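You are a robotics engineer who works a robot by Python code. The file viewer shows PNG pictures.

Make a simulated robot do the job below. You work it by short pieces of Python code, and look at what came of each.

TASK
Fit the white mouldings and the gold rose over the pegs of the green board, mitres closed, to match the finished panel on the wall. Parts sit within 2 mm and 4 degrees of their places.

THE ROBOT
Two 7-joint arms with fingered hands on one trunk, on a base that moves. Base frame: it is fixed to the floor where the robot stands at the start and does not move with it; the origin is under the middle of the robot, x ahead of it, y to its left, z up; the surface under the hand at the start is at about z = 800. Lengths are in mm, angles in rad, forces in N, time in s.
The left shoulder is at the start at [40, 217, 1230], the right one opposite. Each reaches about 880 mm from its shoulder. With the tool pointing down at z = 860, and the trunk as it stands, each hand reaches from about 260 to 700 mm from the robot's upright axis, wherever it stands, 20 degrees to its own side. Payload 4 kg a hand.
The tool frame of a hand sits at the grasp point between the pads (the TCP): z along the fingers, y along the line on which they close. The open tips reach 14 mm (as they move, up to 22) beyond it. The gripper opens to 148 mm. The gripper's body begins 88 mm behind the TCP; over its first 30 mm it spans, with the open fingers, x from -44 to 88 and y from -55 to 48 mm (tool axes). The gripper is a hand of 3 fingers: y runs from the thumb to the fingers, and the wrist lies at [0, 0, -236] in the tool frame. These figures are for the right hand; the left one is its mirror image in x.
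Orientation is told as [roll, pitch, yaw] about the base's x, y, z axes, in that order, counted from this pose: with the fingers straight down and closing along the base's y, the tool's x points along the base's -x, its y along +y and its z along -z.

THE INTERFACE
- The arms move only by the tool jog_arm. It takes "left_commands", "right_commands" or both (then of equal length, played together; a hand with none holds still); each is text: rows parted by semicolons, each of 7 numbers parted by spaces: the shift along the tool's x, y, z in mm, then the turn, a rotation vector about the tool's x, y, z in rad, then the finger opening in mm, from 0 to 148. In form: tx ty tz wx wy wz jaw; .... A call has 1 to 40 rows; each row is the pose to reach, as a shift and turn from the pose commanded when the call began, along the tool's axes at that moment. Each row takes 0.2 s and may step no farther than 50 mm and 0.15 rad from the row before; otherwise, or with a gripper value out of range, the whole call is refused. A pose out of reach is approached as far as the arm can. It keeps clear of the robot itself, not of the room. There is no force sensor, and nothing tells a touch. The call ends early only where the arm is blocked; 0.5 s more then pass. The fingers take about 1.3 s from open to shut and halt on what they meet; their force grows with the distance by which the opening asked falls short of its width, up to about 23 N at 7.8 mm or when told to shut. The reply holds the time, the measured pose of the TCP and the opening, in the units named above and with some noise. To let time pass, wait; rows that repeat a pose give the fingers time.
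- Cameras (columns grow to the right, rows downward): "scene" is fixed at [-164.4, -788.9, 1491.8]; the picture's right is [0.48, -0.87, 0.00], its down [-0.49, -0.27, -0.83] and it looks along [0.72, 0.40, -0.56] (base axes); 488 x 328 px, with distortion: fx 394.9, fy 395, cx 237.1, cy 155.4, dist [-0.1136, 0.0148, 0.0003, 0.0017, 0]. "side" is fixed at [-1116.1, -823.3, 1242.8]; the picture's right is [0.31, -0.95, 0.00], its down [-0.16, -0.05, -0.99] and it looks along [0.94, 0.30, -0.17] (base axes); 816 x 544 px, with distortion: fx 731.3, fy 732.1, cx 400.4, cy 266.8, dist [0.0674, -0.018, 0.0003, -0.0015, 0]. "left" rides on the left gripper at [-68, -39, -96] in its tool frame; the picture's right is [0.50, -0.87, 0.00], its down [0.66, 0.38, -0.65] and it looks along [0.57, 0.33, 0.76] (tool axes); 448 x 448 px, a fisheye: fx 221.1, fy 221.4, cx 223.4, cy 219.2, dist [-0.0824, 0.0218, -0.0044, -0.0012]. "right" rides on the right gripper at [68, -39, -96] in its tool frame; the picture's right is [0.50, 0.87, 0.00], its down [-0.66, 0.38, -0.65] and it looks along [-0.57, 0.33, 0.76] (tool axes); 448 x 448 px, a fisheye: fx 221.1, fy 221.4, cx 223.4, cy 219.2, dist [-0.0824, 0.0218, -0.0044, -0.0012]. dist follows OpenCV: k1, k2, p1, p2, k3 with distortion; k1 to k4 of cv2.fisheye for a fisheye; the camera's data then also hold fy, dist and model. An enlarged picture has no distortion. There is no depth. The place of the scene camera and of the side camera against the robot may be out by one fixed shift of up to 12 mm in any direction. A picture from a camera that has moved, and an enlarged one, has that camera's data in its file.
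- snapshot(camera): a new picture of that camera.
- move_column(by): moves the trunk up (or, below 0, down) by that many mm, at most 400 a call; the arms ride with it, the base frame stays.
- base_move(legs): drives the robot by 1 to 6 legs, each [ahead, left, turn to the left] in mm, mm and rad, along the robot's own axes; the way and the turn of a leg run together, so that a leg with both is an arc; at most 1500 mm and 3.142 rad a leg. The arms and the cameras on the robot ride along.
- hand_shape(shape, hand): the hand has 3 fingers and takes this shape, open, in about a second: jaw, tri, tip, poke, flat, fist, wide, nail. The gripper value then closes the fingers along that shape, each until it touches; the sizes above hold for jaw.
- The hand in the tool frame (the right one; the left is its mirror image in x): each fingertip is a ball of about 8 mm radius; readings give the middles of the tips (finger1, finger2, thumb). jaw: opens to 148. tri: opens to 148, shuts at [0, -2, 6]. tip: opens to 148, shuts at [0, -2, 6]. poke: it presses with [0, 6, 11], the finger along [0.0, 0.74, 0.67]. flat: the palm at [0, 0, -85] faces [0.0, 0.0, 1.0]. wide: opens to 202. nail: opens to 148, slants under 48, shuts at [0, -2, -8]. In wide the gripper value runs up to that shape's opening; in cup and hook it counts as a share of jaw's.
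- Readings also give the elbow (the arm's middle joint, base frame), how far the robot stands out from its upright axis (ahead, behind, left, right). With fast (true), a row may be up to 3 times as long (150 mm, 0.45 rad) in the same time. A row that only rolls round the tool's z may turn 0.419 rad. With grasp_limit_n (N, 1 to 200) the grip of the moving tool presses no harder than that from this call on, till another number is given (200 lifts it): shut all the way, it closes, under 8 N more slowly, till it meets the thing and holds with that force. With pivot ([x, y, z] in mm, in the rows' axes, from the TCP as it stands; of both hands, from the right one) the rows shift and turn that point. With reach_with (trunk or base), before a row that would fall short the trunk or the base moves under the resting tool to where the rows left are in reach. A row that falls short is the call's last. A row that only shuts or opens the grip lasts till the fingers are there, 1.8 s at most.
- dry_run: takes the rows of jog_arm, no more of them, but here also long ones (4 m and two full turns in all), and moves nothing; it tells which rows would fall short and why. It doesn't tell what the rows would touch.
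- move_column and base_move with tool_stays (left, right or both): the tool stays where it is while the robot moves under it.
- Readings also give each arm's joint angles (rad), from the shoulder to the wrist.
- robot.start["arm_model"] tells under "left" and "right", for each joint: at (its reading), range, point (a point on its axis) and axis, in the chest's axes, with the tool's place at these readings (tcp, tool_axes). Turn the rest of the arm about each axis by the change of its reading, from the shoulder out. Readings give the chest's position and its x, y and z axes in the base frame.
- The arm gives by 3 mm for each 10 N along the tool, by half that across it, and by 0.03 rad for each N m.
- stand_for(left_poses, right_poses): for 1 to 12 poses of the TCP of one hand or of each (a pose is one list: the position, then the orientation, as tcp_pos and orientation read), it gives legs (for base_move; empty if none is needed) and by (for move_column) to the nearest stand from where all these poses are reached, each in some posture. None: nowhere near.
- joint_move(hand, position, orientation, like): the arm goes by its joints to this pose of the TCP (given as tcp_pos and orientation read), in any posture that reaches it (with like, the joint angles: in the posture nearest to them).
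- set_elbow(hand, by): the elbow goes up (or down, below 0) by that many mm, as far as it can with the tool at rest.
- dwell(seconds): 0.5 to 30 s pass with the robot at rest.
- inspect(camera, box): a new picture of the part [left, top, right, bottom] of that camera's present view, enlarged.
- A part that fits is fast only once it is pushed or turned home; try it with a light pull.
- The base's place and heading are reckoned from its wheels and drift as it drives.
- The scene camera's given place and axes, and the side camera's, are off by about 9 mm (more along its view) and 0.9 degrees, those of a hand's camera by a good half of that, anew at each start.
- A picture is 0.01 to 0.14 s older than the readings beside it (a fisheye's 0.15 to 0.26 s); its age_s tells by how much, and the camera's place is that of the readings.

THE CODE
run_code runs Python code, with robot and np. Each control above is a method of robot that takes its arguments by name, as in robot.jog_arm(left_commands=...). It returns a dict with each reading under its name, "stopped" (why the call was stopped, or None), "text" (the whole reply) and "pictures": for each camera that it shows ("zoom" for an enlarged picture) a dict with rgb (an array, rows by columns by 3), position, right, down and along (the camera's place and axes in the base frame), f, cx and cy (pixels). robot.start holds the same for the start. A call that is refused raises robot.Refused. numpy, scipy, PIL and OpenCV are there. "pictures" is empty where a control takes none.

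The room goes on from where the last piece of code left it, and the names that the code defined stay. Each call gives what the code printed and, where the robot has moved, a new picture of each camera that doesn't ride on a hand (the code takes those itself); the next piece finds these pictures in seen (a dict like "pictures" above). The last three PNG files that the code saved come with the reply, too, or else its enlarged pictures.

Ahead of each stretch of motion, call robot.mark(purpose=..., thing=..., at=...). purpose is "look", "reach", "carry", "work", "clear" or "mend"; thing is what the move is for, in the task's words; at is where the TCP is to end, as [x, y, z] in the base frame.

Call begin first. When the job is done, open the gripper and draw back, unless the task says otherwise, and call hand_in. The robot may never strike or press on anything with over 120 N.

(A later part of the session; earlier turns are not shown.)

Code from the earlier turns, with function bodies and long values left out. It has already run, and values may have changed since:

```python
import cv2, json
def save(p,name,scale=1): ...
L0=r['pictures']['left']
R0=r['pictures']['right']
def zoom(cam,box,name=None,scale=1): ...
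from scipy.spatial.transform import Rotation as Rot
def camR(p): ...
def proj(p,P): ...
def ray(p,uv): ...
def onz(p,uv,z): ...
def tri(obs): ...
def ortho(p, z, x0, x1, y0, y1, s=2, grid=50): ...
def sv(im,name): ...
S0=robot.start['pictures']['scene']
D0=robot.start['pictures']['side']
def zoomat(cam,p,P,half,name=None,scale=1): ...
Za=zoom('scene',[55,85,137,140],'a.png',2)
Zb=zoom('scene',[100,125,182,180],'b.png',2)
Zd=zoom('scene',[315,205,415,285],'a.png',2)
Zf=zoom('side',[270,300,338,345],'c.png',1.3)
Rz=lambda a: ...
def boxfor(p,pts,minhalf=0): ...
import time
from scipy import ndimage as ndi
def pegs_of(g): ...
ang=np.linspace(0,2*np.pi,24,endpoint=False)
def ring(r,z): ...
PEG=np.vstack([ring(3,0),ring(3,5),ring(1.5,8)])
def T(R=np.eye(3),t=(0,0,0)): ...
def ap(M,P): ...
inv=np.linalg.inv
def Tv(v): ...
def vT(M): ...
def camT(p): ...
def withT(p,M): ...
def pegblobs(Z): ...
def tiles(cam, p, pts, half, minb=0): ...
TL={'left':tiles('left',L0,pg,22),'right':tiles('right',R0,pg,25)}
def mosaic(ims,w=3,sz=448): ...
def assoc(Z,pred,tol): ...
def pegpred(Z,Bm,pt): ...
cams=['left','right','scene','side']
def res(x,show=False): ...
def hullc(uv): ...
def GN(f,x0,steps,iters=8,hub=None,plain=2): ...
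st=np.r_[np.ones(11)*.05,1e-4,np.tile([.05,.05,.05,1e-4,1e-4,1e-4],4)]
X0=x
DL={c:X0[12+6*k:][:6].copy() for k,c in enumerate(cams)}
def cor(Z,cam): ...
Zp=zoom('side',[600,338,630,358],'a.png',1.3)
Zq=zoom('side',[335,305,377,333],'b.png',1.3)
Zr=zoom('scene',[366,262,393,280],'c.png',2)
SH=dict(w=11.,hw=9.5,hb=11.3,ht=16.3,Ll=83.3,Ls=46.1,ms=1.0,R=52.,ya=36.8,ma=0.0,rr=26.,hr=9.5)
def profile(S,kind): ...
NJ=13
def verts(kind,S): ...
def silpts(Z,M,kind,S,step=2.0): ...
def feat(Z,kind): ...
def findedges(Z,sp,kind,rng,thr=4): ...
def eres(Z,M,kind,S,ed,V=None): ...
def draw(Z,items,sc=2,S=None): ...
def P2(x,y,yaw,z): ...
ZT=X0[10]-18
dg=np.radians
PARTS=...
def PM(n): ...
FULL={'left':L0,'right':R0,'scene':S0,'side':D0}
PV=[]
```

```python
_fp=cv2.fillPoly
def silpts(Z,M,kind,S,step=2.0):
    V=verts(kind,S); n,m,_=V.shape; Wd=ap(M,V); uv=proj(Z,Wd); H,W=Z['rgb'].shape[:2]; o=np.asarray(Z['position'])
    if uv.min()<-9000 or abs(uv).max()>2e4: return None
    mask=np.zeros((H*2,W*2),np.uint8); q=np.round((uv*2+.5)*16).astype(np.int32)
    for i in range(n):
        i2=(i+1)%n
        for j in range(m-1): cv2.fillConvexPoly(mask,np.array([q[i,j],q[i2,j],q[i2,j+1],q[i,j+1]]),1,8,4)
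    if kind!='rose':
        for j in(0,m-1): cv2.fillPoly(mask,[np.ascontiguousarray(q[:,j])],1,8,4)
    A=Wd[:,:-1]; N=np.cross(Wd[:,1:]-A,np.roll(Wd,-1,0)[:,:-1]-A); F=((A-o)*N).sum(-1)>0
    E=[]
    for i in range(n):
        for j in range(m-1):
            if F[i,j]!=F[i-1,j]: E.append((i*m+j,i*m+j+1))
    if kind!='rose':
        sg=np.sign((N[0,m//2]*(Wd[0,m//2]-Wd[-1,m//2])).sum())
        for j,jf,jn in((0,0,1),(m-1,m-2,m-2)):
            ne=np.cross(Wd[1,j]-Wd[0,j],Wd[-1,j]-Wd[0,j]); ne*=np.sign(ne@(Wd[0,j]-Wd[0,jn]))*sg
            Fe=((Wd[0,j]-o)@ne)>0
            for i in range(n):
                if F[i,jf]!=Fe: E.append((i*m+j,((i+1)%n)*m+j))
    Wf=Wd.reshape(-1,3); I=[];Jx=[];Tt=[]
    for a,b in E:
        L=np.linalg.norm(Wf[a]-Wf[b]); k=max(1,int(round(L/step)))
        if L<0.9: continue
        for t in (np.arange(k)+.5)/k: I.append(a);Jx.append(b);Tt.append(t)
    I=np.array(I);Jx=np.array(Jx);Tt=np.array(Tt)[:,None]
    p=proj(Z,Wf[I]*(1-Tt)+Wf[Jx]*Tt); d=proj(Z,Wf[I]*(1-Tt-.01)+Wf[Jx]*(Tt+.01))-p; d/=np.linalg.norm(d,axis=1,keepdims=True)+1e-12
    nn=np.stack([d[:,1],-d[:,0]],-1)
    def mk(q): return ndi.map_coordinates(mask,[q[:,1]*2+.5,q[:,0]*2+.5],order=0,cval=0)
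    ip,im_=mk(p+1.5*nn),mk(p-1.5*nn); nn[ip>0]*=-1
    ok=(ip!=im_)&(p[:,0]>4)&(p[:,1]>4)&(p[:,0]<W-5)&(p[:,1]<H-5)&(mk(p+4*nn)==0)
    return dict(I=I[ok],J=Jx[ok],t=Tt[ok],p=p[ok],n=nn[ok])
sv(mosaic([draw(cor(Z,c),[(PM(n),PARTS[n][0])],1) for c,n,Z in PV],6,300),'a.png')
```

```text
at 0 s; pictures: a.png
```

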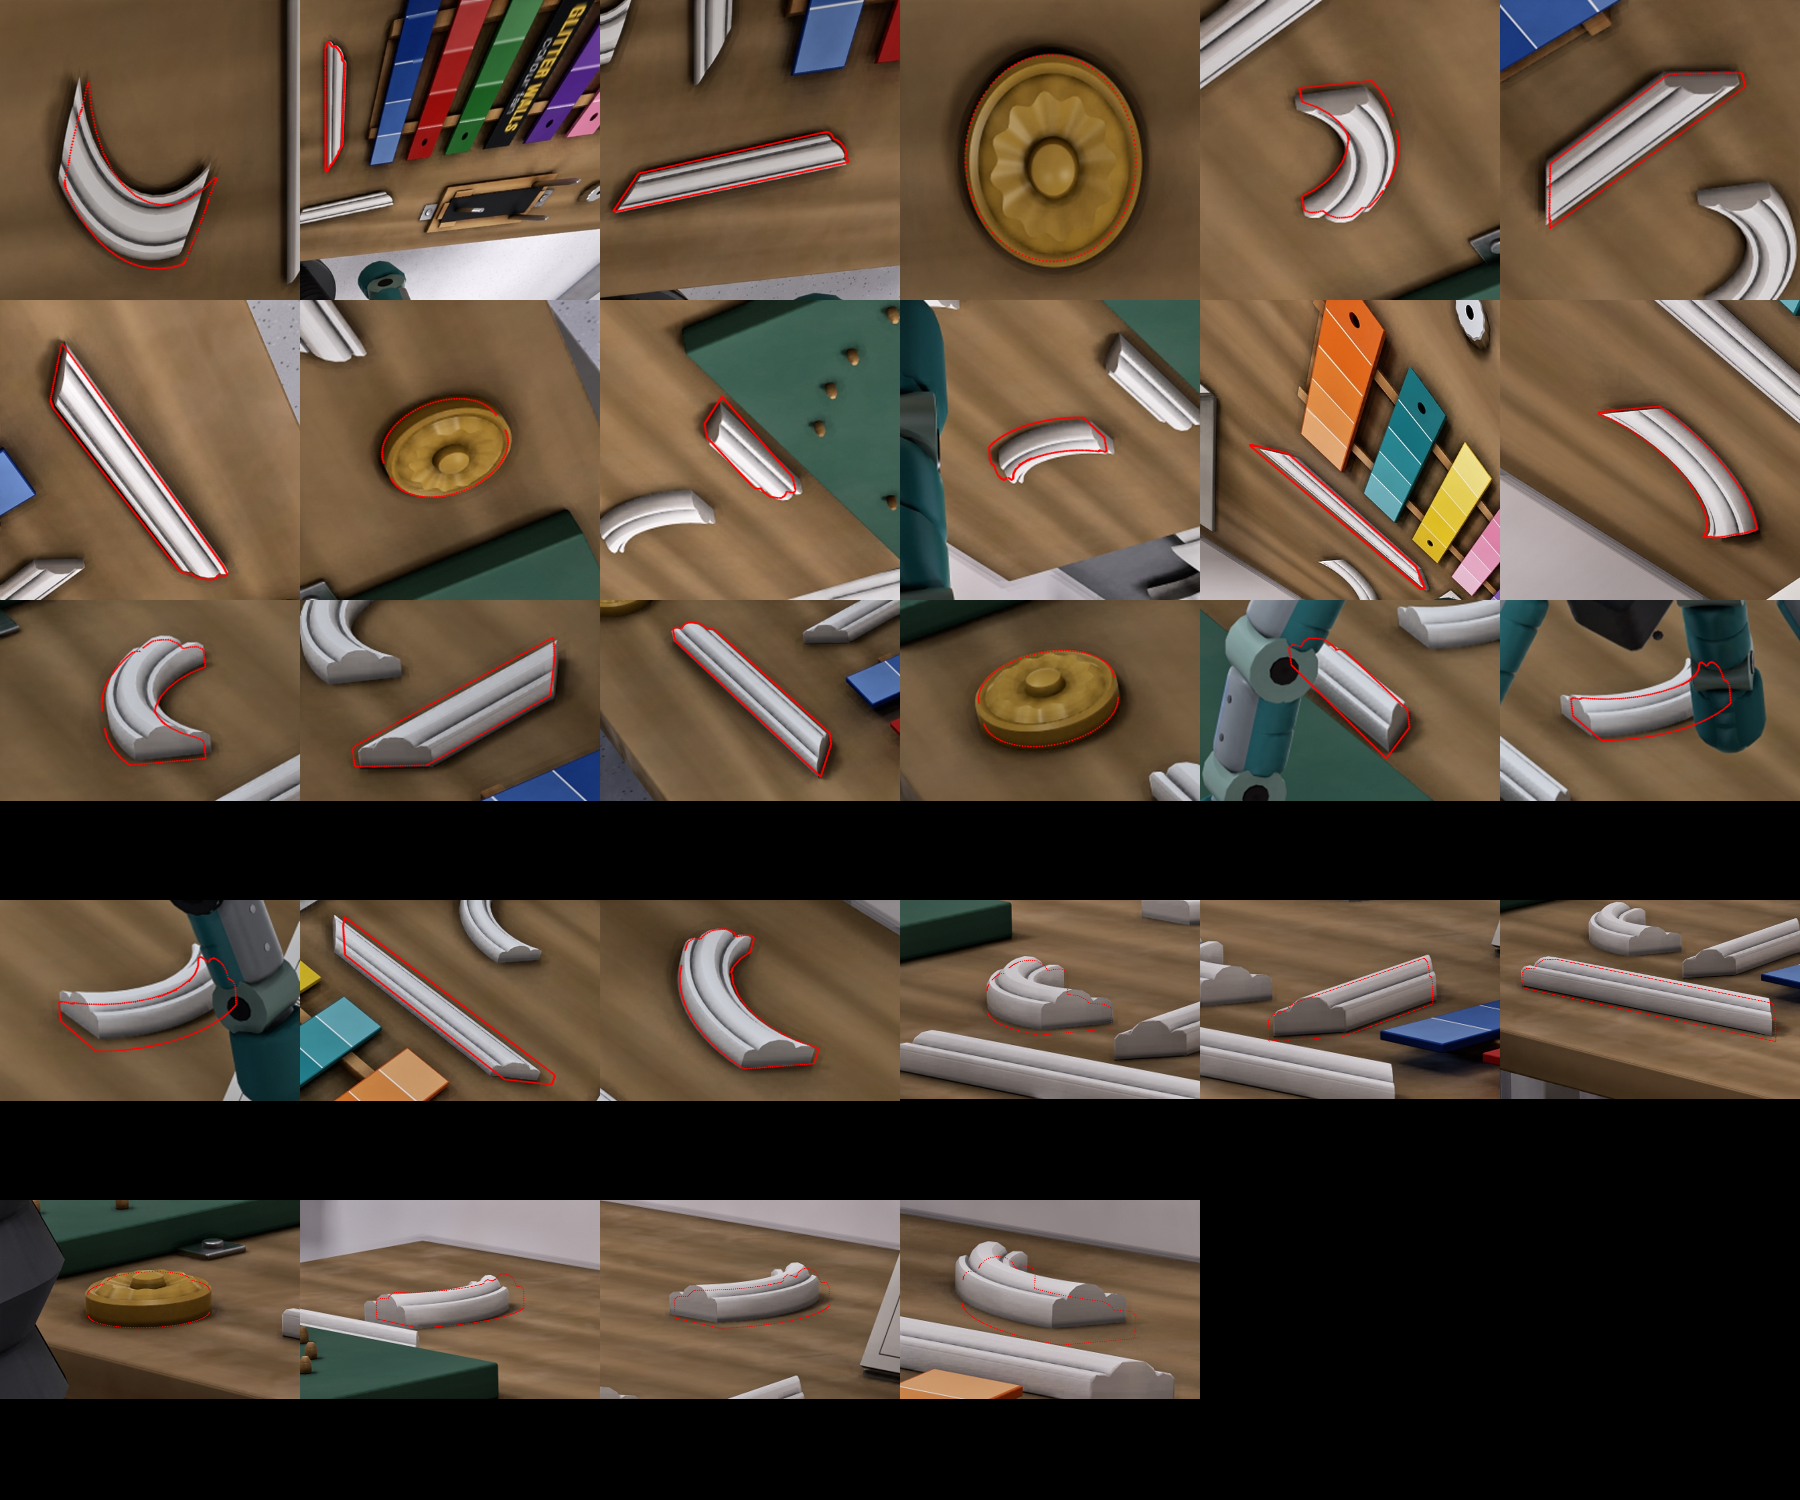

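```python
def ppm(Z,M): 
    X=(M[:3,3]-Z['position'])@camR(Z).T; return Z['f']/X[2]
def fit1(Z,M,kind,S,rngs=(8,5,3,1.5,1),dof=(0,1,5)):
    k=ppm(Z,M); dof=[d for d in dof if not(kind=='rose' and d==5)]; V=verts(kind,S)
    for rg in rngs:
        for rep in range(2):
            ed=findedges(Z,silpts(Z,M,kind,S),kind,max(2,rg*k))
            def f(x):
                v=np.zeros(6); v[dof]=x; return np.r_[eres(Z,M@Tv(v),kind,S,ed,V)/max(.5,rg*k/6),v[:3]/20,v[3:]/.2]
            x,_,r=GN(f,np.zeros(len(dof)),np.array([.05]*3+[1e-3]*3)[dof],iters=4,hub=1,plain=0)
            v=np.zeros(6); v[dof]=x; M=M@Tv(v)
    return M,ed
SH['w']=10.3
ZM=[]
for c,n,Z in PV:
    M,ed=fit1(cor(Z,c),PM(n),PARTS[n][0],SH,dof=(0,1,5) if c!='side' else (0,1,2,5)); ZM.append(M)
names=list(PARTS); SK=['w','hw','hb','ht','Ll','Ls','ms','R','ya','ma','rr','hr']
def unpack(x):
    S=dict(SH); S.update(zip(SK,x[37:37+len(SK)])); pp=x[37+len(SK):].reshape(-1,3)
    return S,{n:P2(*pp[i],x[36]) for i,n in enumerate(names)}
def res2(x):
    r=[res(x[:36])]; S,PMs=unpack(x); Vs={k:verts(k,S) for k in('arc','long','short','rose')}
    for (c,n,Z),ed in zip(PV,EDS):
        Zq=withT(Z,camT(Z)@Tv(x[12+6*cams.index(c):][:6])); k=PARTS[n][0]
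        r.append(eres(Zq,PMs[n],k,S,ed,Vs[k])/max(1.0,0.3*ed['k']))
    r.append([PMs['rose'][1,0]*10])
    return np.concatenate(r)
x=np.r_[X0,ZT,[SH[k] for k in SK],np.array([PARTS[n][1:] for n in names],float).ravel()]
st2=np.r_[st,.05,[.02,.02,.02,.02,.05,.05,.002,.05,.05,.002,.02,.02],np.tile([.05,.05,1e-3],len(names))]
t=time.time()
for it in range(3):
    S,PMs=unpack(x); EDS=[]
    for (c,n,Z),M in zip(PV,ZM):
        k=PARTS[n][0]
        if it==0: Zq=cor(Z,c)
        else: Zq=withT(Z,camT(Z)@Tv(x[12+6*cams.index(c):][:6])); M=PMs[n]
        ed=findedges(Zq,silpts(Zq,M,k,S),k,max(2,(1.5 if it<2 else .8)*ppm(Zq,M))); ed['k']=ppm(Zq,M); EDS.append(ed)
    x,sd,r=GN(res2,x,st2,iters=5,hub=1.5,plain=1 if it==0 else 0)
    print(time.time()-t,np.median(abs(r)))
X1=x; S,PMs=unpack(x)
print(x[:12],sd[:12]); print(x[12:36].reshape(4,6)); print('table',x[36],sd[36]); print({k:round(v,3) for k,v in S.items()}); print(x[37+len(SK):].reshape(-1,3))
DL={c:x[12+6*k:][:6].copy() for k,c in enumerate(cams)}
sv(mosaic([draw(cor(Z,c),[(PMs[n],PARTS[n][0])],1,S) for c,n,Z in PV],6,300),'a.png')
```

```text
21.941084146499634 0.24112353816389012
44.093000650405884 0.23045218238709755
63.051597118377686 0.23208576436771045
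[ 98.068  55.131  75.274  88.441  51.327 112.437  17.996 135.219 667.784 164.363 821.476  -0.423] [0.415 0.245 0.32  0.383 0.22  0.482 0.082 0.577 3.338 3.068 3.048 0.003]
[[-0.972  7.234 -7.41   0.006 -0.006 -0.002]
 [-1.304 -1.062  0.665 -0.001  0.004  0.003]
 [-5.499 15.072 16.658  0.004 -0.005  0.004]
 [ 0.859 10.87  -4.169  0.006 -0.005  0.007]]
table 803.0334570519242 3.0932118099563555
{'w': np.float64(10.918), 'hw': np.float64(9.377), 'hb': np.float64(11.341), 'ht': np.float64(16.227), 'Ll': np.float64(82.682), 'Ls': np.float64(45.615), 'ms': np.float64(0.999), 'R': np.float64(51.803), 'ya': np.float64(36.644), 'ma': np.float64(-0.003), 'rr': np.float64(26.87), 'hr': np.float64(10.166)}
[[ 572.369 -101.314   -0.884]
 [ 553.381 -201.142    1.317]
 [ 437.309 -185.752    2.79 ]
 [ 482.439  -20.487   -0.013]
 [ 800.595   74.783    2.712]
 [ 895.306   60.204    1.132]
 [ 801.495 -125.659    1.159]
 [ 472.645 -715.101   -0.423]
 [ 570.993 -735.628   -0.976]]
at 0 s; pictures: a.png
```

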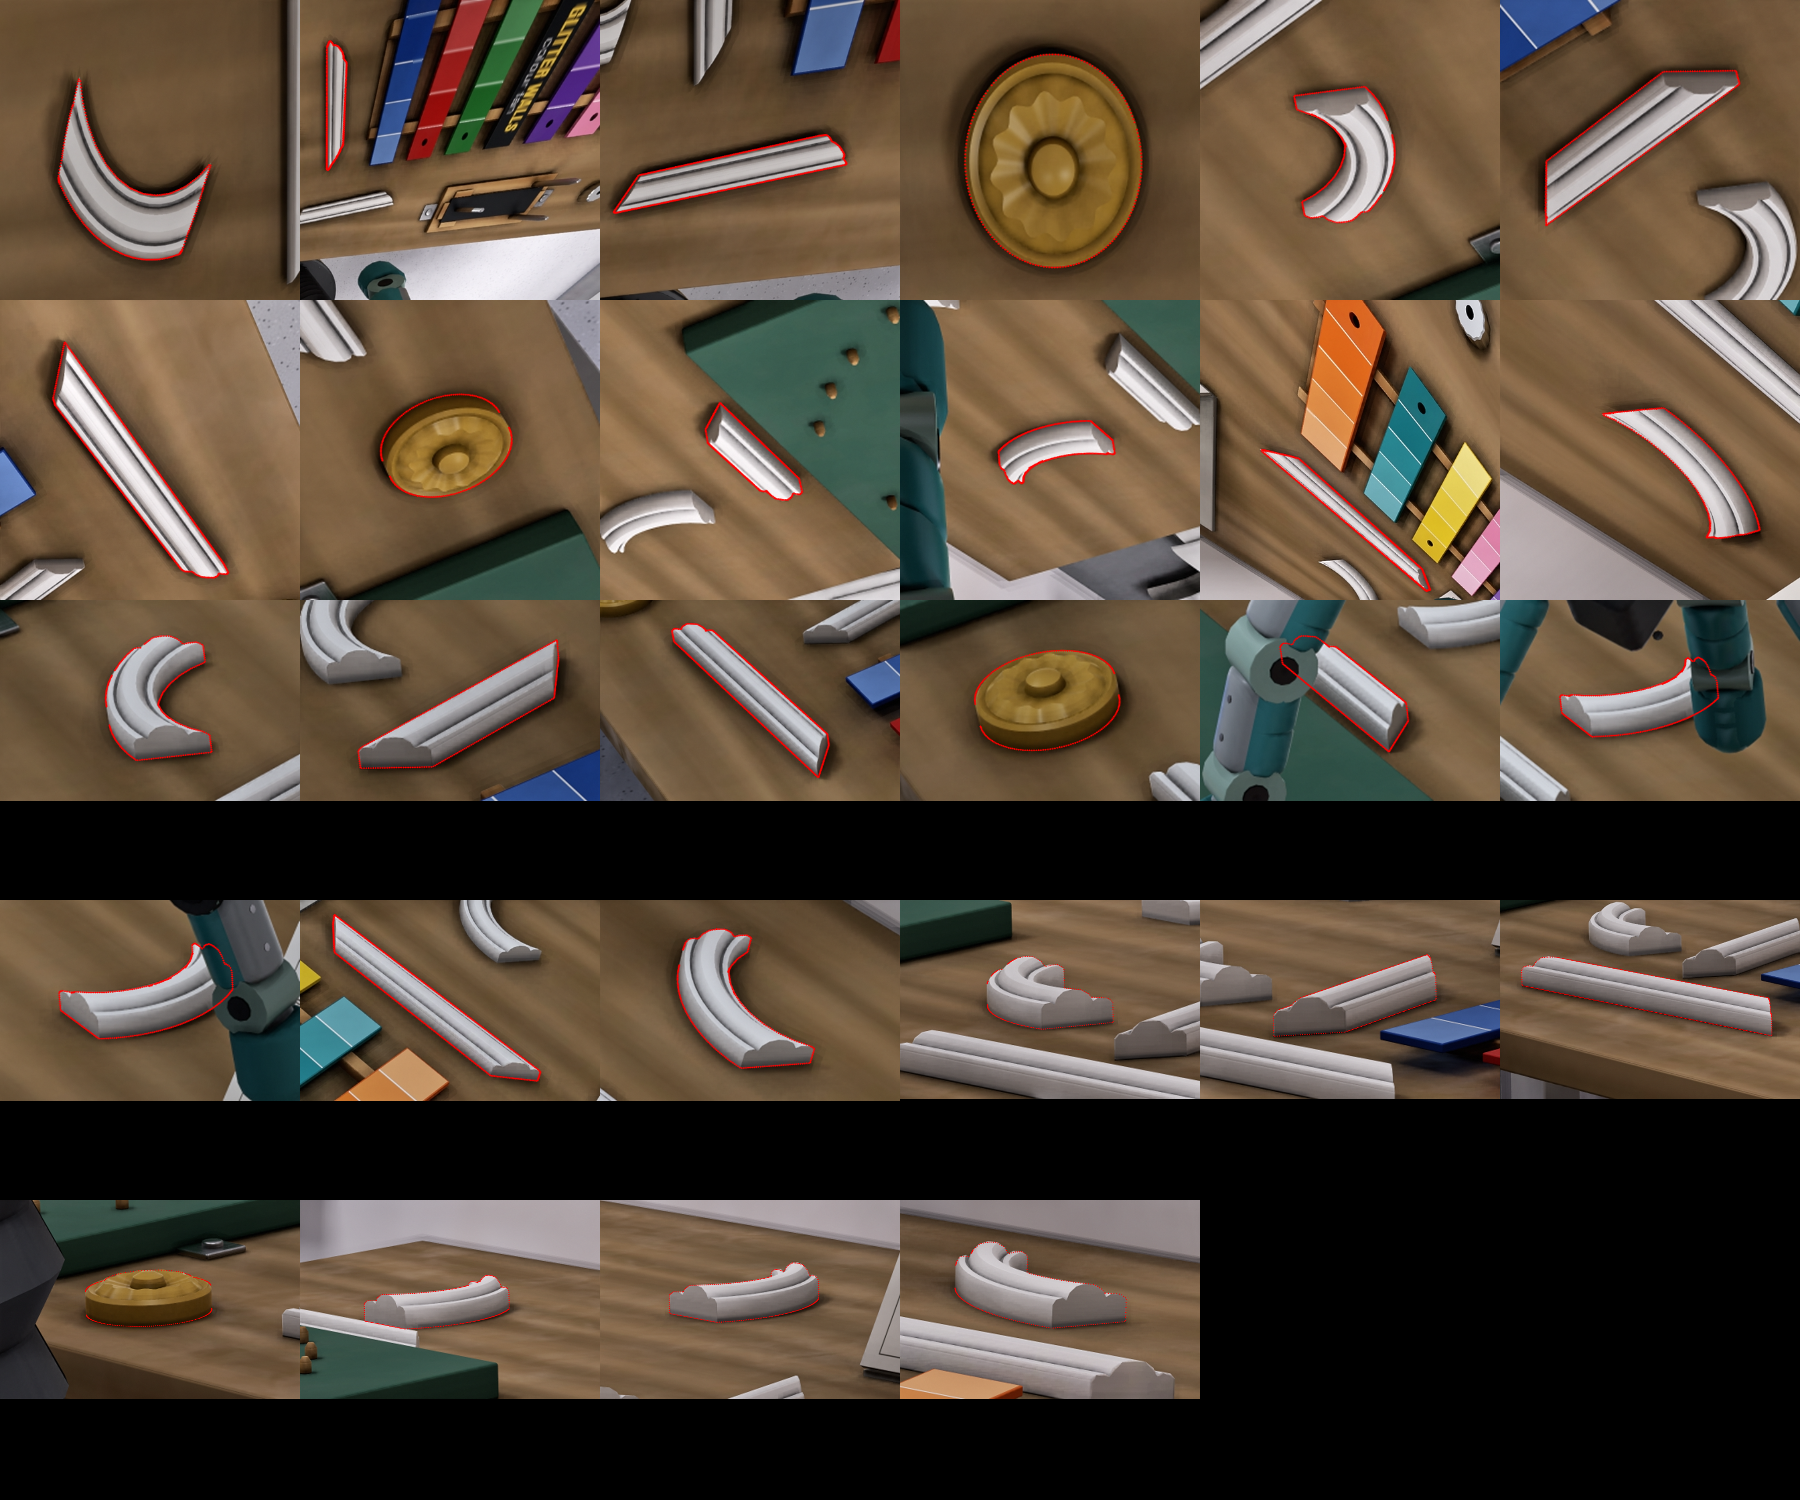

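```python
SH.update(S); 
for n in names: M=PMs[n]; PARTS[n][1:]=[M[0,3],M[1,3],np.arctan2(M[1,0],M[0,0])]
ZT=X1[36]; B0=T(Rz(X1[11]),X1[8:11])
R00=np.diag([-1.,1,-1])
def toolT(rd,h): return T(Rot.from_euler('xyz',rd[h+'_orientation']).as_matrix()@R00,rd[h+'_tcp_pos'])
RD0=robot.start
for h,p in(('left',L0),('right',R0)): print(inv(toolT(RD0,h))@camT(p))
ims=[]; FT=[]
for h in('left','right'):
    tips=ap(toolT(RD0,h),RD0[h+'_fingertips'])
    for cam in(h,'side'):
        for k,tp in enumerate(tips):
            p=cor(FULL[cam],cam); b=boxfor(p,[tp+d for d in np.vstack([np.eye(3),-np.eye(3)])*18+[0,0,4]],6); Z=zoom(cam,b); FT.append((h,cam,k,Z))
            Zq=cor(Z,cam); im=Z['rgb'].copy(); d=tp-Zq['position']; d/=np.linalg.norm(d); e1=np.cross(d,[0.1,0,1]); e1/=np.linalg.norm(e1); e2=np.cross(d,e1)
            for q in proj(Zq,tp+8*(np.cos(ang)[:,None]*e1+np.sin(ang)[:,None]*e2)): cv2.circle(im,tuple(int(v) for v in q),2,(255,0,0),-1)
            ims.append(im)
sv(mosaic(ims,3,448),'a.png')
```

```text
[[  0.5     0.657   0.565 -67.534]
 [ -0.866   0.379   0.326 -39.733]
 [  0.001  -0.652   0.758 -96.931]
 [  0.      0.      0.      1.   ]]
[[  0.498  -0.657  -0.566  68.531]
 [  0.867   0.377   0.325 -39.241]
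 [  0.     -0.653   0.758 -96.845]
 [  0.      0.      0.      1.   ]]
at 0 s; pictures: a.png
```

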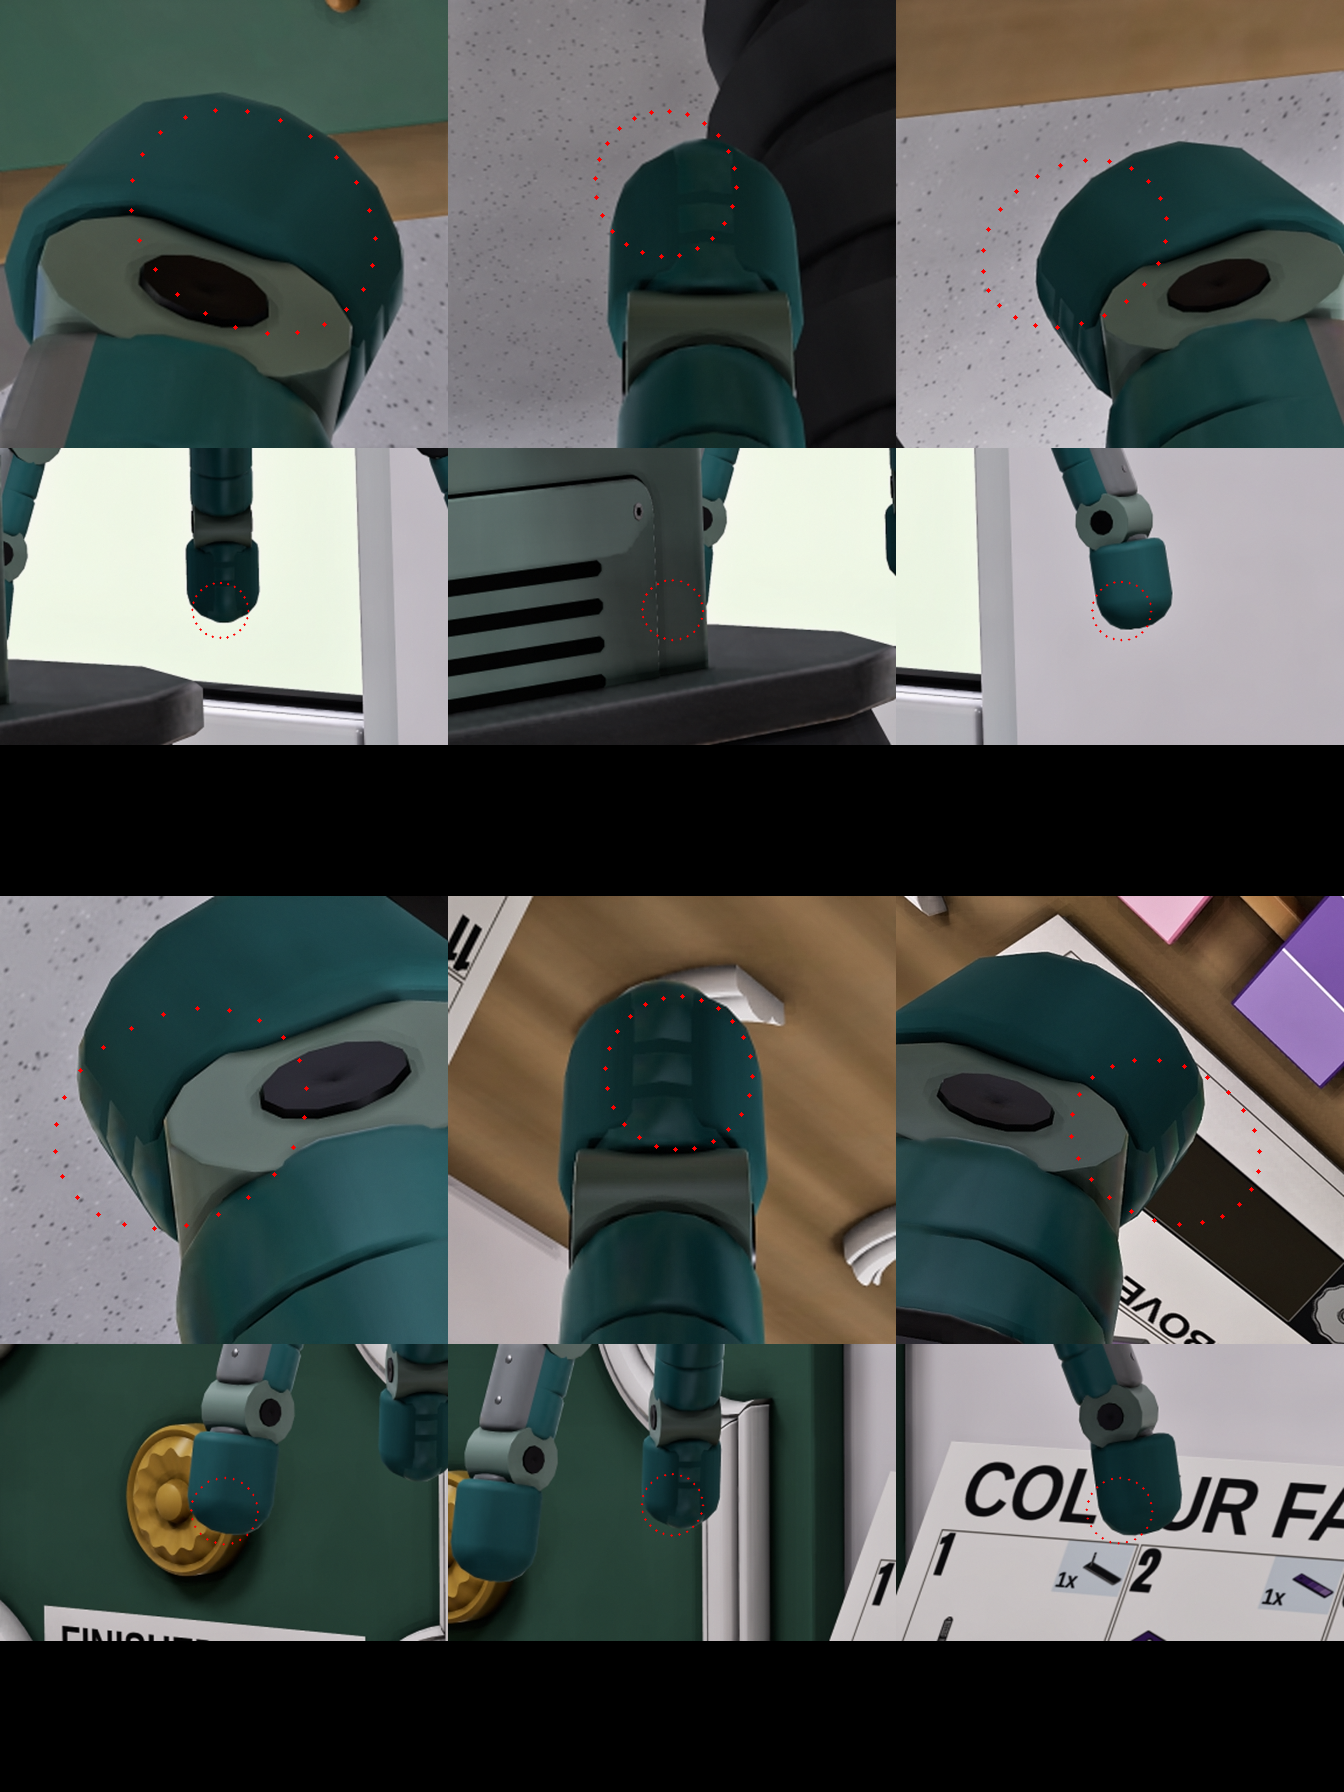

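```python
TH=X1[11]; TB=T(Rz(TH))   # table axes
def tb(P): return ap(inv(TB),P)
Sc,Dc,Lc,Rc=cor(S0,'scene'),cor(D0,'side'),cor(L0,'left'),cor(R0,'right')
im=np.full((1000,1000,3),255,np.uint8)
def px(P): return (int(500-P[1]),int(600-P[0]))
for k in range(-500,600,100):
    cv2.line(im,px((k,-500)),px((k,500)),(220,220,220)); cv2.line(im,px((-500,k)),px((600,k)),(220,220,220)); cv2.putText(im,str(k),px((k,495)),0,.4,(0,0,0)); cv2.putText(im,str(k),px((585,k)),0,.4,(0,0,0))
for p,uvs,col in((Dc,[(276,305),(21,240),(279,404),(33,375)],(255,0,0)),(Sc,[(52,222),(96,322)],(0,150,0)),(Lc,[(458/2,420/2),(459/2,500/2),(680/2,400/2),(625/2,330/2)],(0,0,255)),(Rc,[(590/2,150/2),(675/2,225/2),(800/2,140/2)],(200,0,200))):
    for d in ray(p,uvs): cv2.line(im,px(p['position']),px(p['position']+d*2500),col,1)
sv(im,'a.png')
print('base disc',onz(Lc,np.array([(428,320),(440,265),(460,243),(600,248),(635,310)])/2,150))
print('wall foot (table back edge)',tb(onz(Dc,[(324,277),(600,322),(640,330)],ZT)),tb(onz(Sc,[(365,186),(440,230)],ZT)))
print('table front',tb(onz(Sc,[(60,118),(150,235),(220,327)],ZT)))
print('fan card foot',tb(onz(Sc,[(211,151),(309,228),(360,198)],ZT)), 'tester foot',tb(onz(Sc,[(405,294)],ZT)))
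for nm,a,b in(('fan top left',(250,58),(429,209)),('fan top right',(369,113),(565,216)),('tester top left',(485,163),(675,223)),('panel top right',(253,15.5),(418.5,175))):
    X,e=tri([(Sc,np.array(a)),(Dc,np.array(b))]); print(nm,tb(X),e)
print('legs',tb(onz(Dc,[(325,511),(305,504)],0)),tb(onz(Sc,[(116,265),(84,263)],0)))
sv(cv2.resize(D0['rgb'],None,fx=2,fy=2,interpolation=cv2.INTER_CUBIC),'b.png'); sv(cv2.resize(S0['rgb'],None,fx=3,fy=3,interpolation=cv2.INTER_CUBIC),'c.png')
```

```text
base disc [[ 116.35   243.211  150.   ]
 [ 235.161  136.947  150.   ]
 [ 262.374   64.674  150.   ]
 [  94.453 -251.055  150.   ]
 [-117.301 -281.056  150.   ]]
wall foot (table back edge) [[ 943.915  617.643  803.033]
 [ 954.898 -387.227  803.033]
 [ 942.885 -494.79   803.033]] [[ 945.337 -315.648  803.033]
 [ 954.478 -537.643  803.033]]
table front [[ 387.968  597.445  803.033]
 [ 395.255 -129.928  803.033]
 [ 391.723 -423.693  803.033]]
fan card foot [[ 707.194   81.33   803.033]
 [ 709.265 -336.56   803.033]
 [ 894.187 -339.8    803.033]] tester foot [[ 728.932 -592.167  803.033]]
fan top left [ 856.12    81.127 1065.945] [array([0.2, 0.2]), array([-0.2, -0.2])]
fan top right [ 847.648 -344.503 1070.5  ] [array([-0.4, -0.1]), array([0.4, 0.1])]
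tester top left [ 870.248 -594.014 1067.944] [array([-0.7, -0. ]), array([ 0.6, -0.1])]
panel top right [ 959.769  204.182 1150.19 ] [array([-0.8, -0.7]), array([0.9, 0.7])]
legs [[887.976 575.888   0.   ]
 [875.5   666.275   0.   ]] [[438.361 568.088   0.   ]
 [313.759 671.377  -0.   ]]
at 0 s; pictures: a.png, b.png, c.png
```

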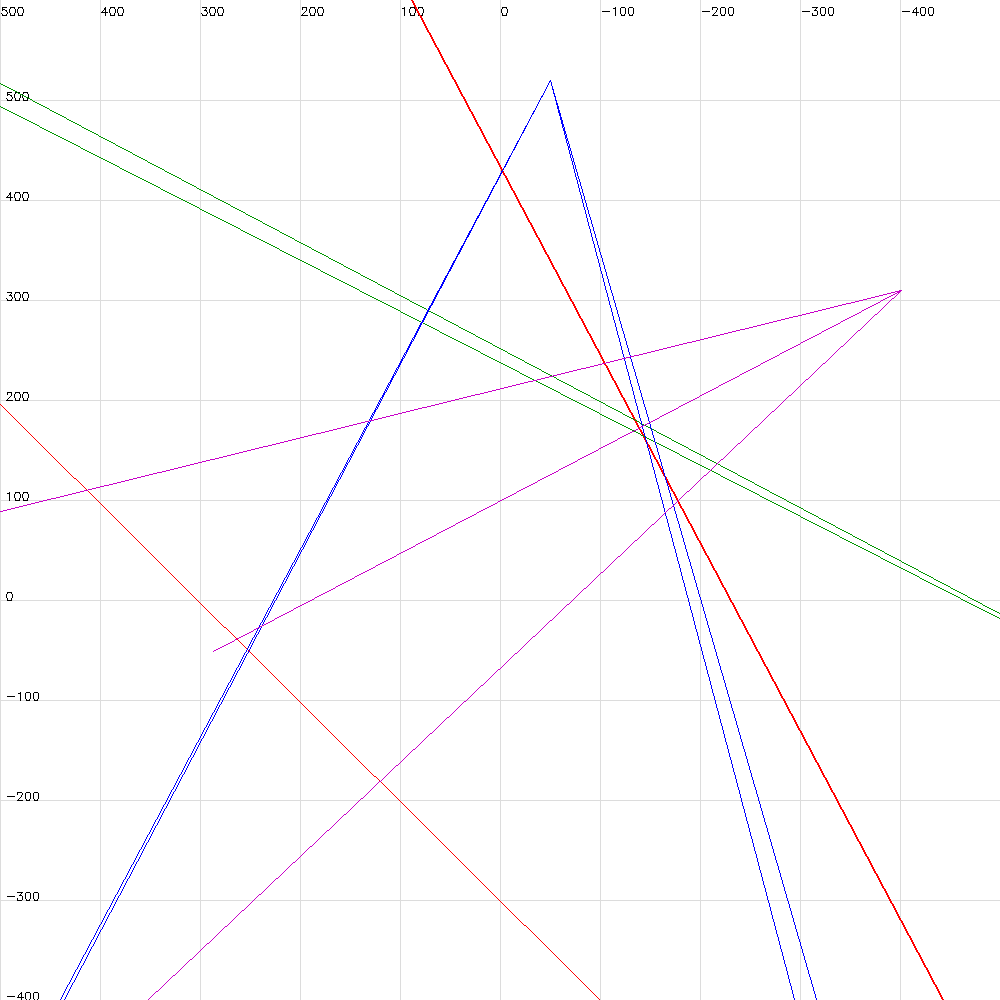

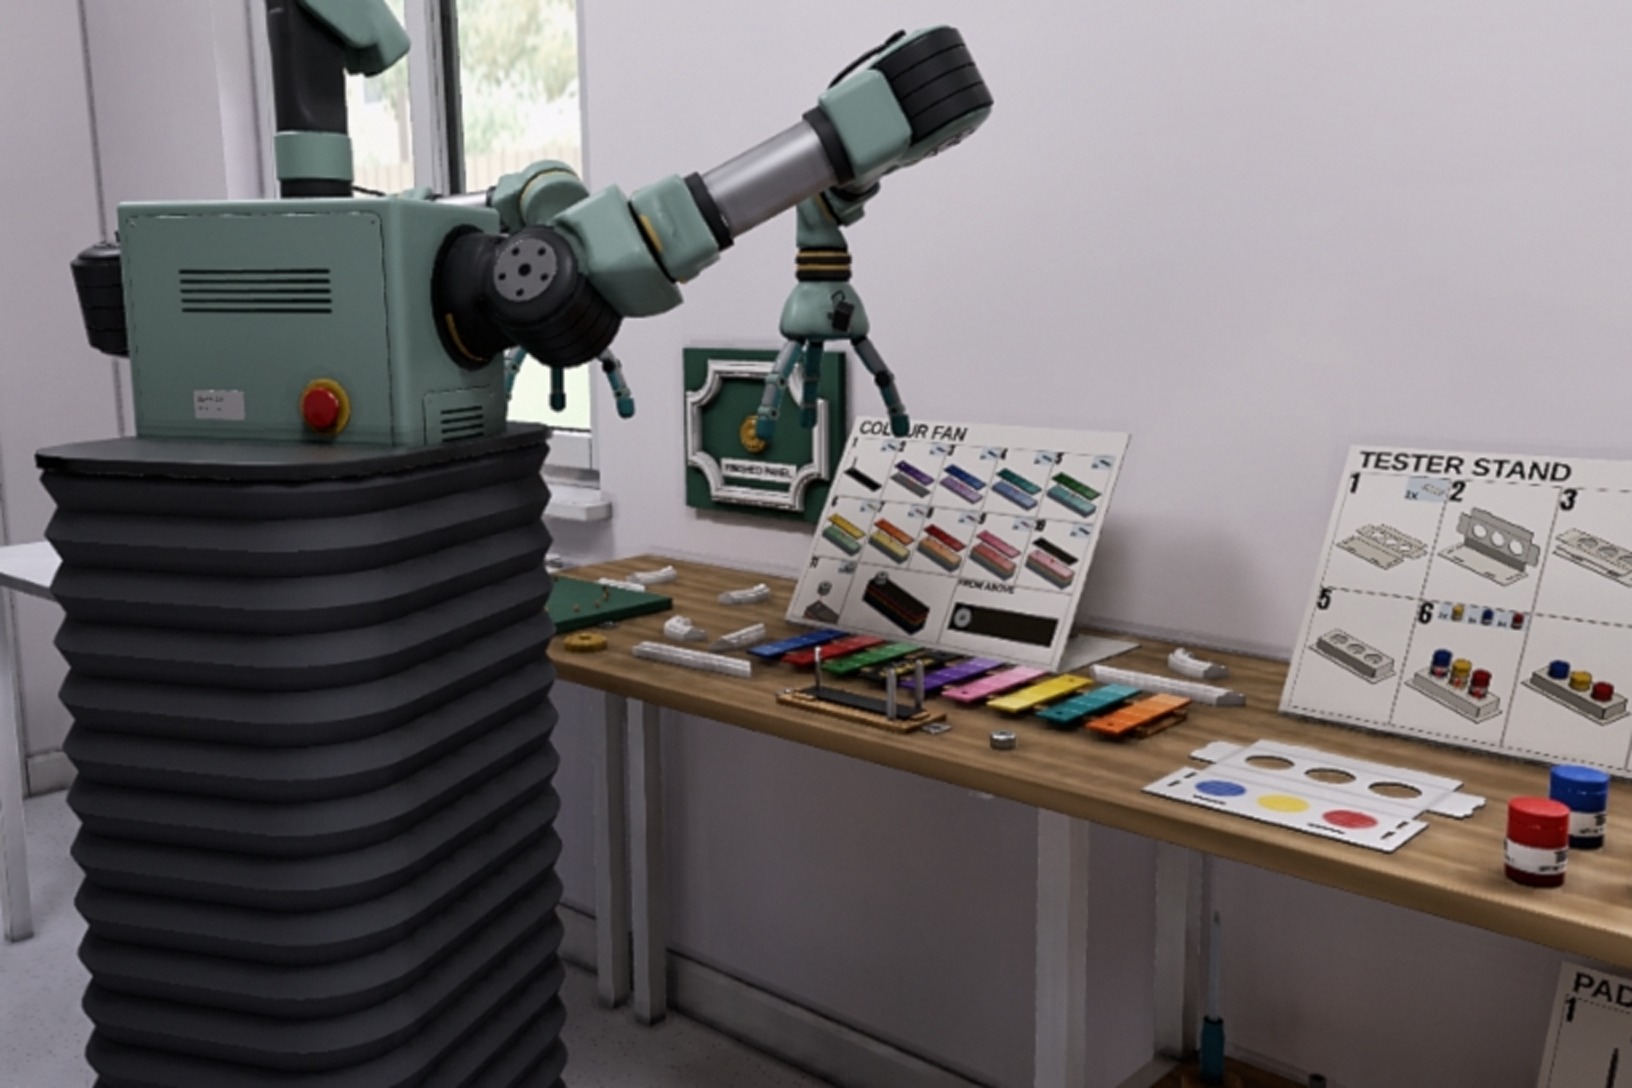

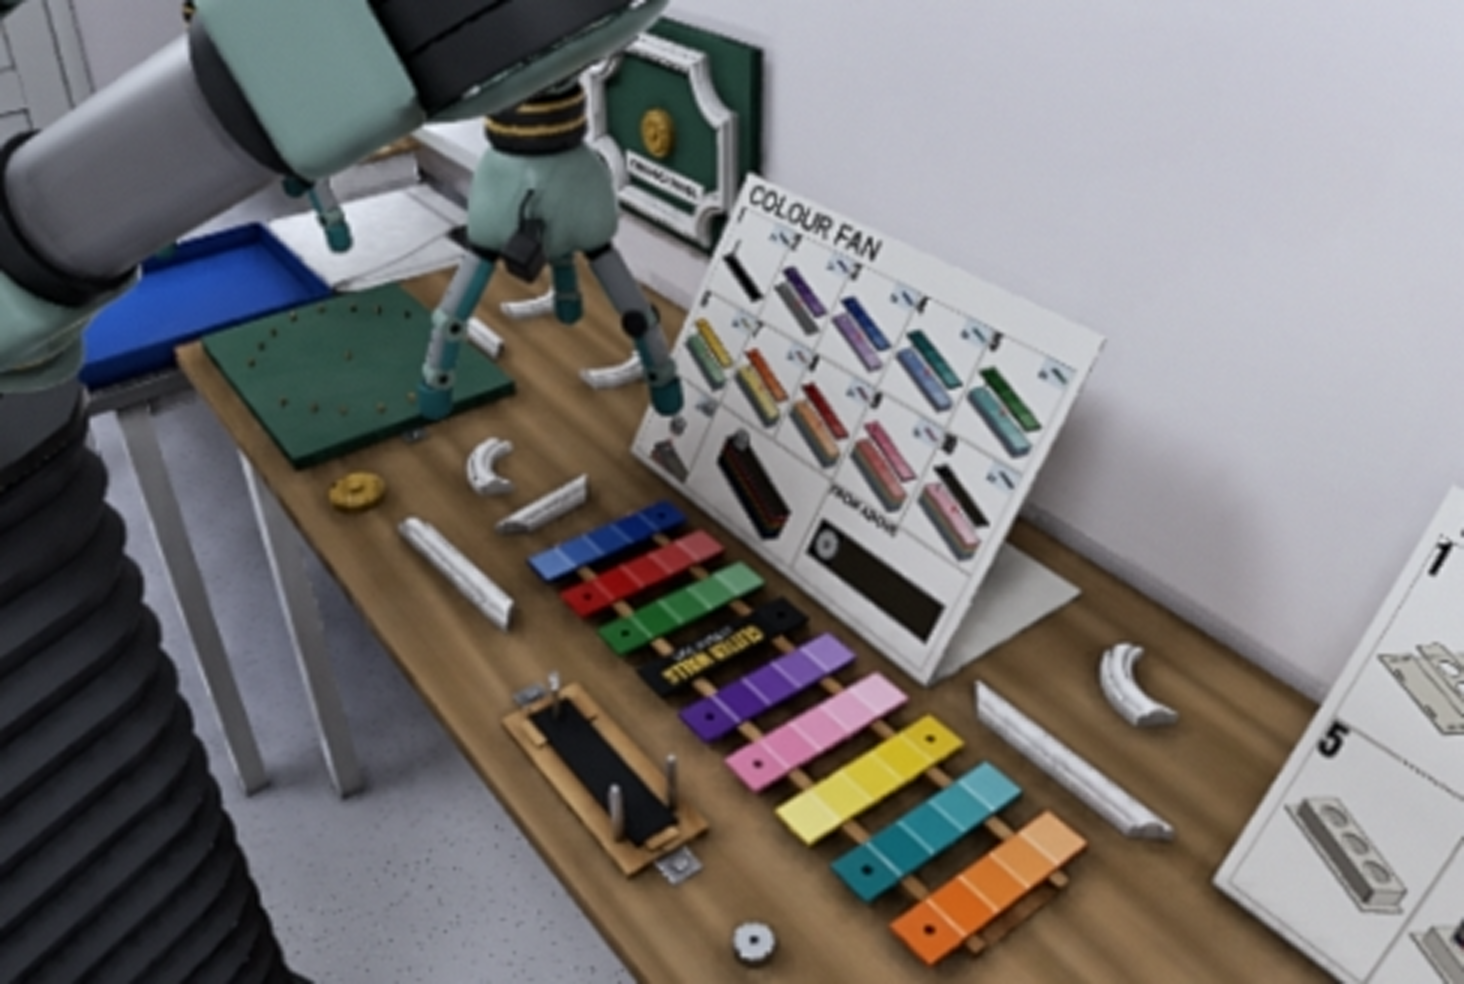

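```python
AM=robot.start['arm_model']
def fk(h,q):
    m=AM[h]; M=np.eye(4); pts=[];axs=[]
    for i in range(7):
        a=np.array(m['axis'][i]); a=a/np.linalg.norm(a); p=np.array(m['point'][i])
        pts.append(ap(M,p)); axs.append(M[:3,:3]@a)
        R=Rot.from_rotvec(a*(q[i]-m['at'][i])).as_matrix(); M=M@T(R,p-R@p)
    U,_,Vt=np.linalg.svd(np.array(m['tool_axes']).T)
    return M@T(U@Vt,m['tcp']),np.array(pts),np.array(axs)
for h in('left','right'):
    M,p,a=fk(h,AM[h]['at']); q=np.array(AM[h]['at']); best=0
    for q4 in np.linspace(0.035,1.5,30):
        q[3]=q4; M,p,a=fk(h,q); print(h,round(q4,2),round(np.linalg.norm(p[5]-p[1]))) if abs(q4*100%25)<5 else None
# leg on the right
for uv in((520,430),(543,430),(583,450),(598,450)):
    d=tb(ray(Dc,[uv])[0]); o=tb(Dc['position']); print(uv,[np.round(o+d*(u-o[0])/d[0]) for u in(420,460,880)])
# board outline from the enlarged pictures
sv(ortho(cor(TL['left'][0],'left'),B0[2,3],700,900,-50,350,3,50),'a.png')
print(ap(inv(B0),onz(cor(Za,'scene'),np.array([(146,332),(905,120)])/2,B0[2,3])),ap(inv(B0),onz(cor(Zb,'scene'),np.array([(853,30)])/2,B0[2,3])))
for n in names: M=inv(B0)@PM(n); print(n,M[:3,3],np.degrees(np.arctan2(M[1,0],M[0,0])),tb(PM(n)[:3,3]))
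print(tb(B0[:3,3]))
```

```text
left 0.04 644
left 0.29 645
left 0.54 636
left 0.79 617
left 1.05 589
left 1.3 551
left 1.5 515
right 0.04 644
right 0.29 645
right 0.54 636
right 0.79 617
right 1.05 589
right 1.3 551
right 1.5 515
(520, 430) [array([ 420., -505.,  715.]), array([ 460., -480.,  696.]), array([ 880., -210.,  499.])]
(543, 430) [array([ 420., -554.,  728.]), array([ 460., -530.,  710.]), array([ 880., -278.,  517.])]
(583, 450) [array([ 420., -633.,  713.]), array([ 460., -612.,  694.]), array([ 880., -391.,  496.])]
(598, 450) [array([ 420., -661.,  721.]), array([ 460., -641.,  703.]), array([ 880., -430.,  508.])]
[[-128.107  159.868    0.   ]
 [ 126.279  160.056    0.   ]] [[ 126.716 -167.077    0.   ]]
arcA [  22.141 -281.421  -18.442] -26.396283423604835 [563.466 142.747 803.033]
shortA [  45.836 -380.238  -18.442] 99.7284726384124 [587.161  43.93  803.033]
longA [ -66.312 -413.887  -18.442] -175.88723276353124 [475.013  10.281 803.033]
rose [ -93.053 -244.67   -18.442] 23.524577128637056 [448.272 179.498 803.033]
shortB [157.886 -27.117 -18.442] 179.66577968538468 [699.211 397.051 803.033]
arcB [250.225  -1.504 -18.442] 89.08844398416356 [791.55  422.664 803.033]
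arcC [ 241.044 -209.497  -18.442] 90.66023343553881 [782.368 214.67  803.033]
longB [ 183.351 -881.997  -18.442] 0.0004994487017901045 [ 724.676 -457.829  803.033]
arcD [ 281.451 -860.312  -18.442] -31.669995547677072 [ 822.776 -436.144  803.033]
[541.325 424.168 821.476]
at 0 s; pictures: a.png
```

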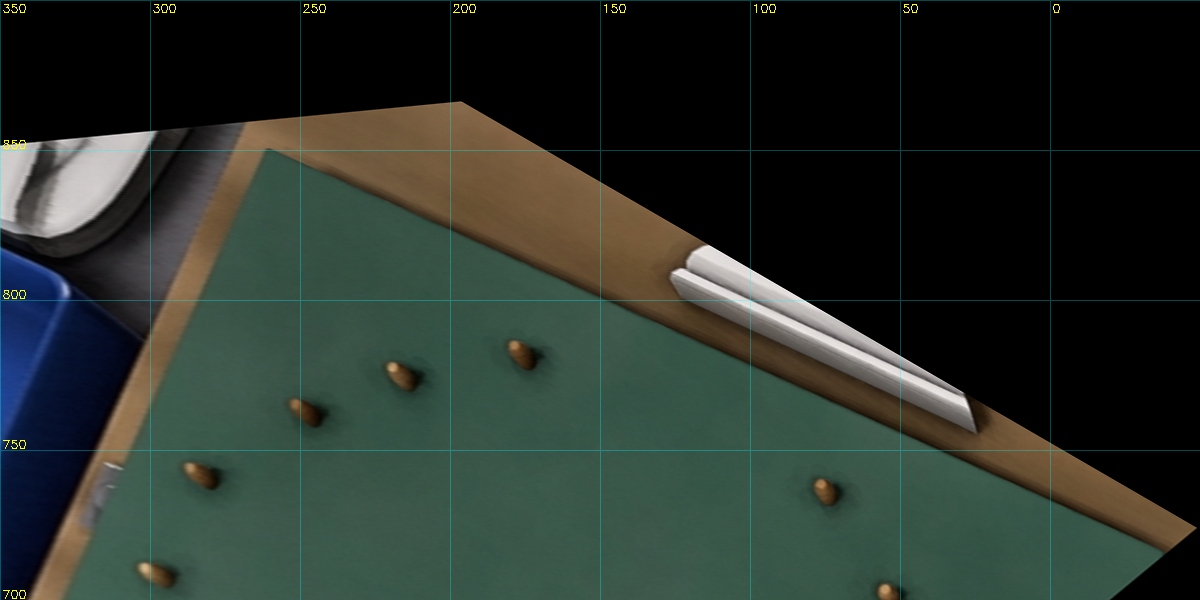

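```python
G=X1[:8].copy(); BH=np.array([127.,164.])
def drawboard(Z,Bm,sc=2,im=None,th_=None):
    if im is None: im=cv2.resize(Z['rgb'],None,fx=sc,fy=sc,interpolation=cv2.INTER_CUBIC)
    def dots(P,col,r=12):
        for q in proj(Z,ap(Bm,P)):
            if abs(q).max()<3000: cv2.circle(im,tuple(np.round(((q+.5)*sc-.5)*16).astype(int)),r,col,-1,cv2.LINE_AA,4)
    t=np.linspace(-1,1,120)
    for z in(0,) if th_ is None else (0,-th_):
        for s in(-1,1):
            dots(np.stack([t*BH[0],0*t+s*BH[1],0*t+z],-1),(255,255,0)); dots(np.stack([0*t+s*BH[0],t*BH[1],0*t+z],-1),(255,255,0))
    for p in pegs_of(G): dots(PEG+p,(0,255,255),8)
    return im
sv(drawboard(cor(Zf,'side'),B0,1.5,th_=18.4),'a.png'); sv(drawboard(cor(Zb,'scene'),B0,2.5,th_=18.4),'b.png'); sv(drawboard(cor(TL['right'][0],'right'),B0,2,th_=18.4),'c.png')
```

```text
at 0 s; pictures: a.png, b.png, c.png
```

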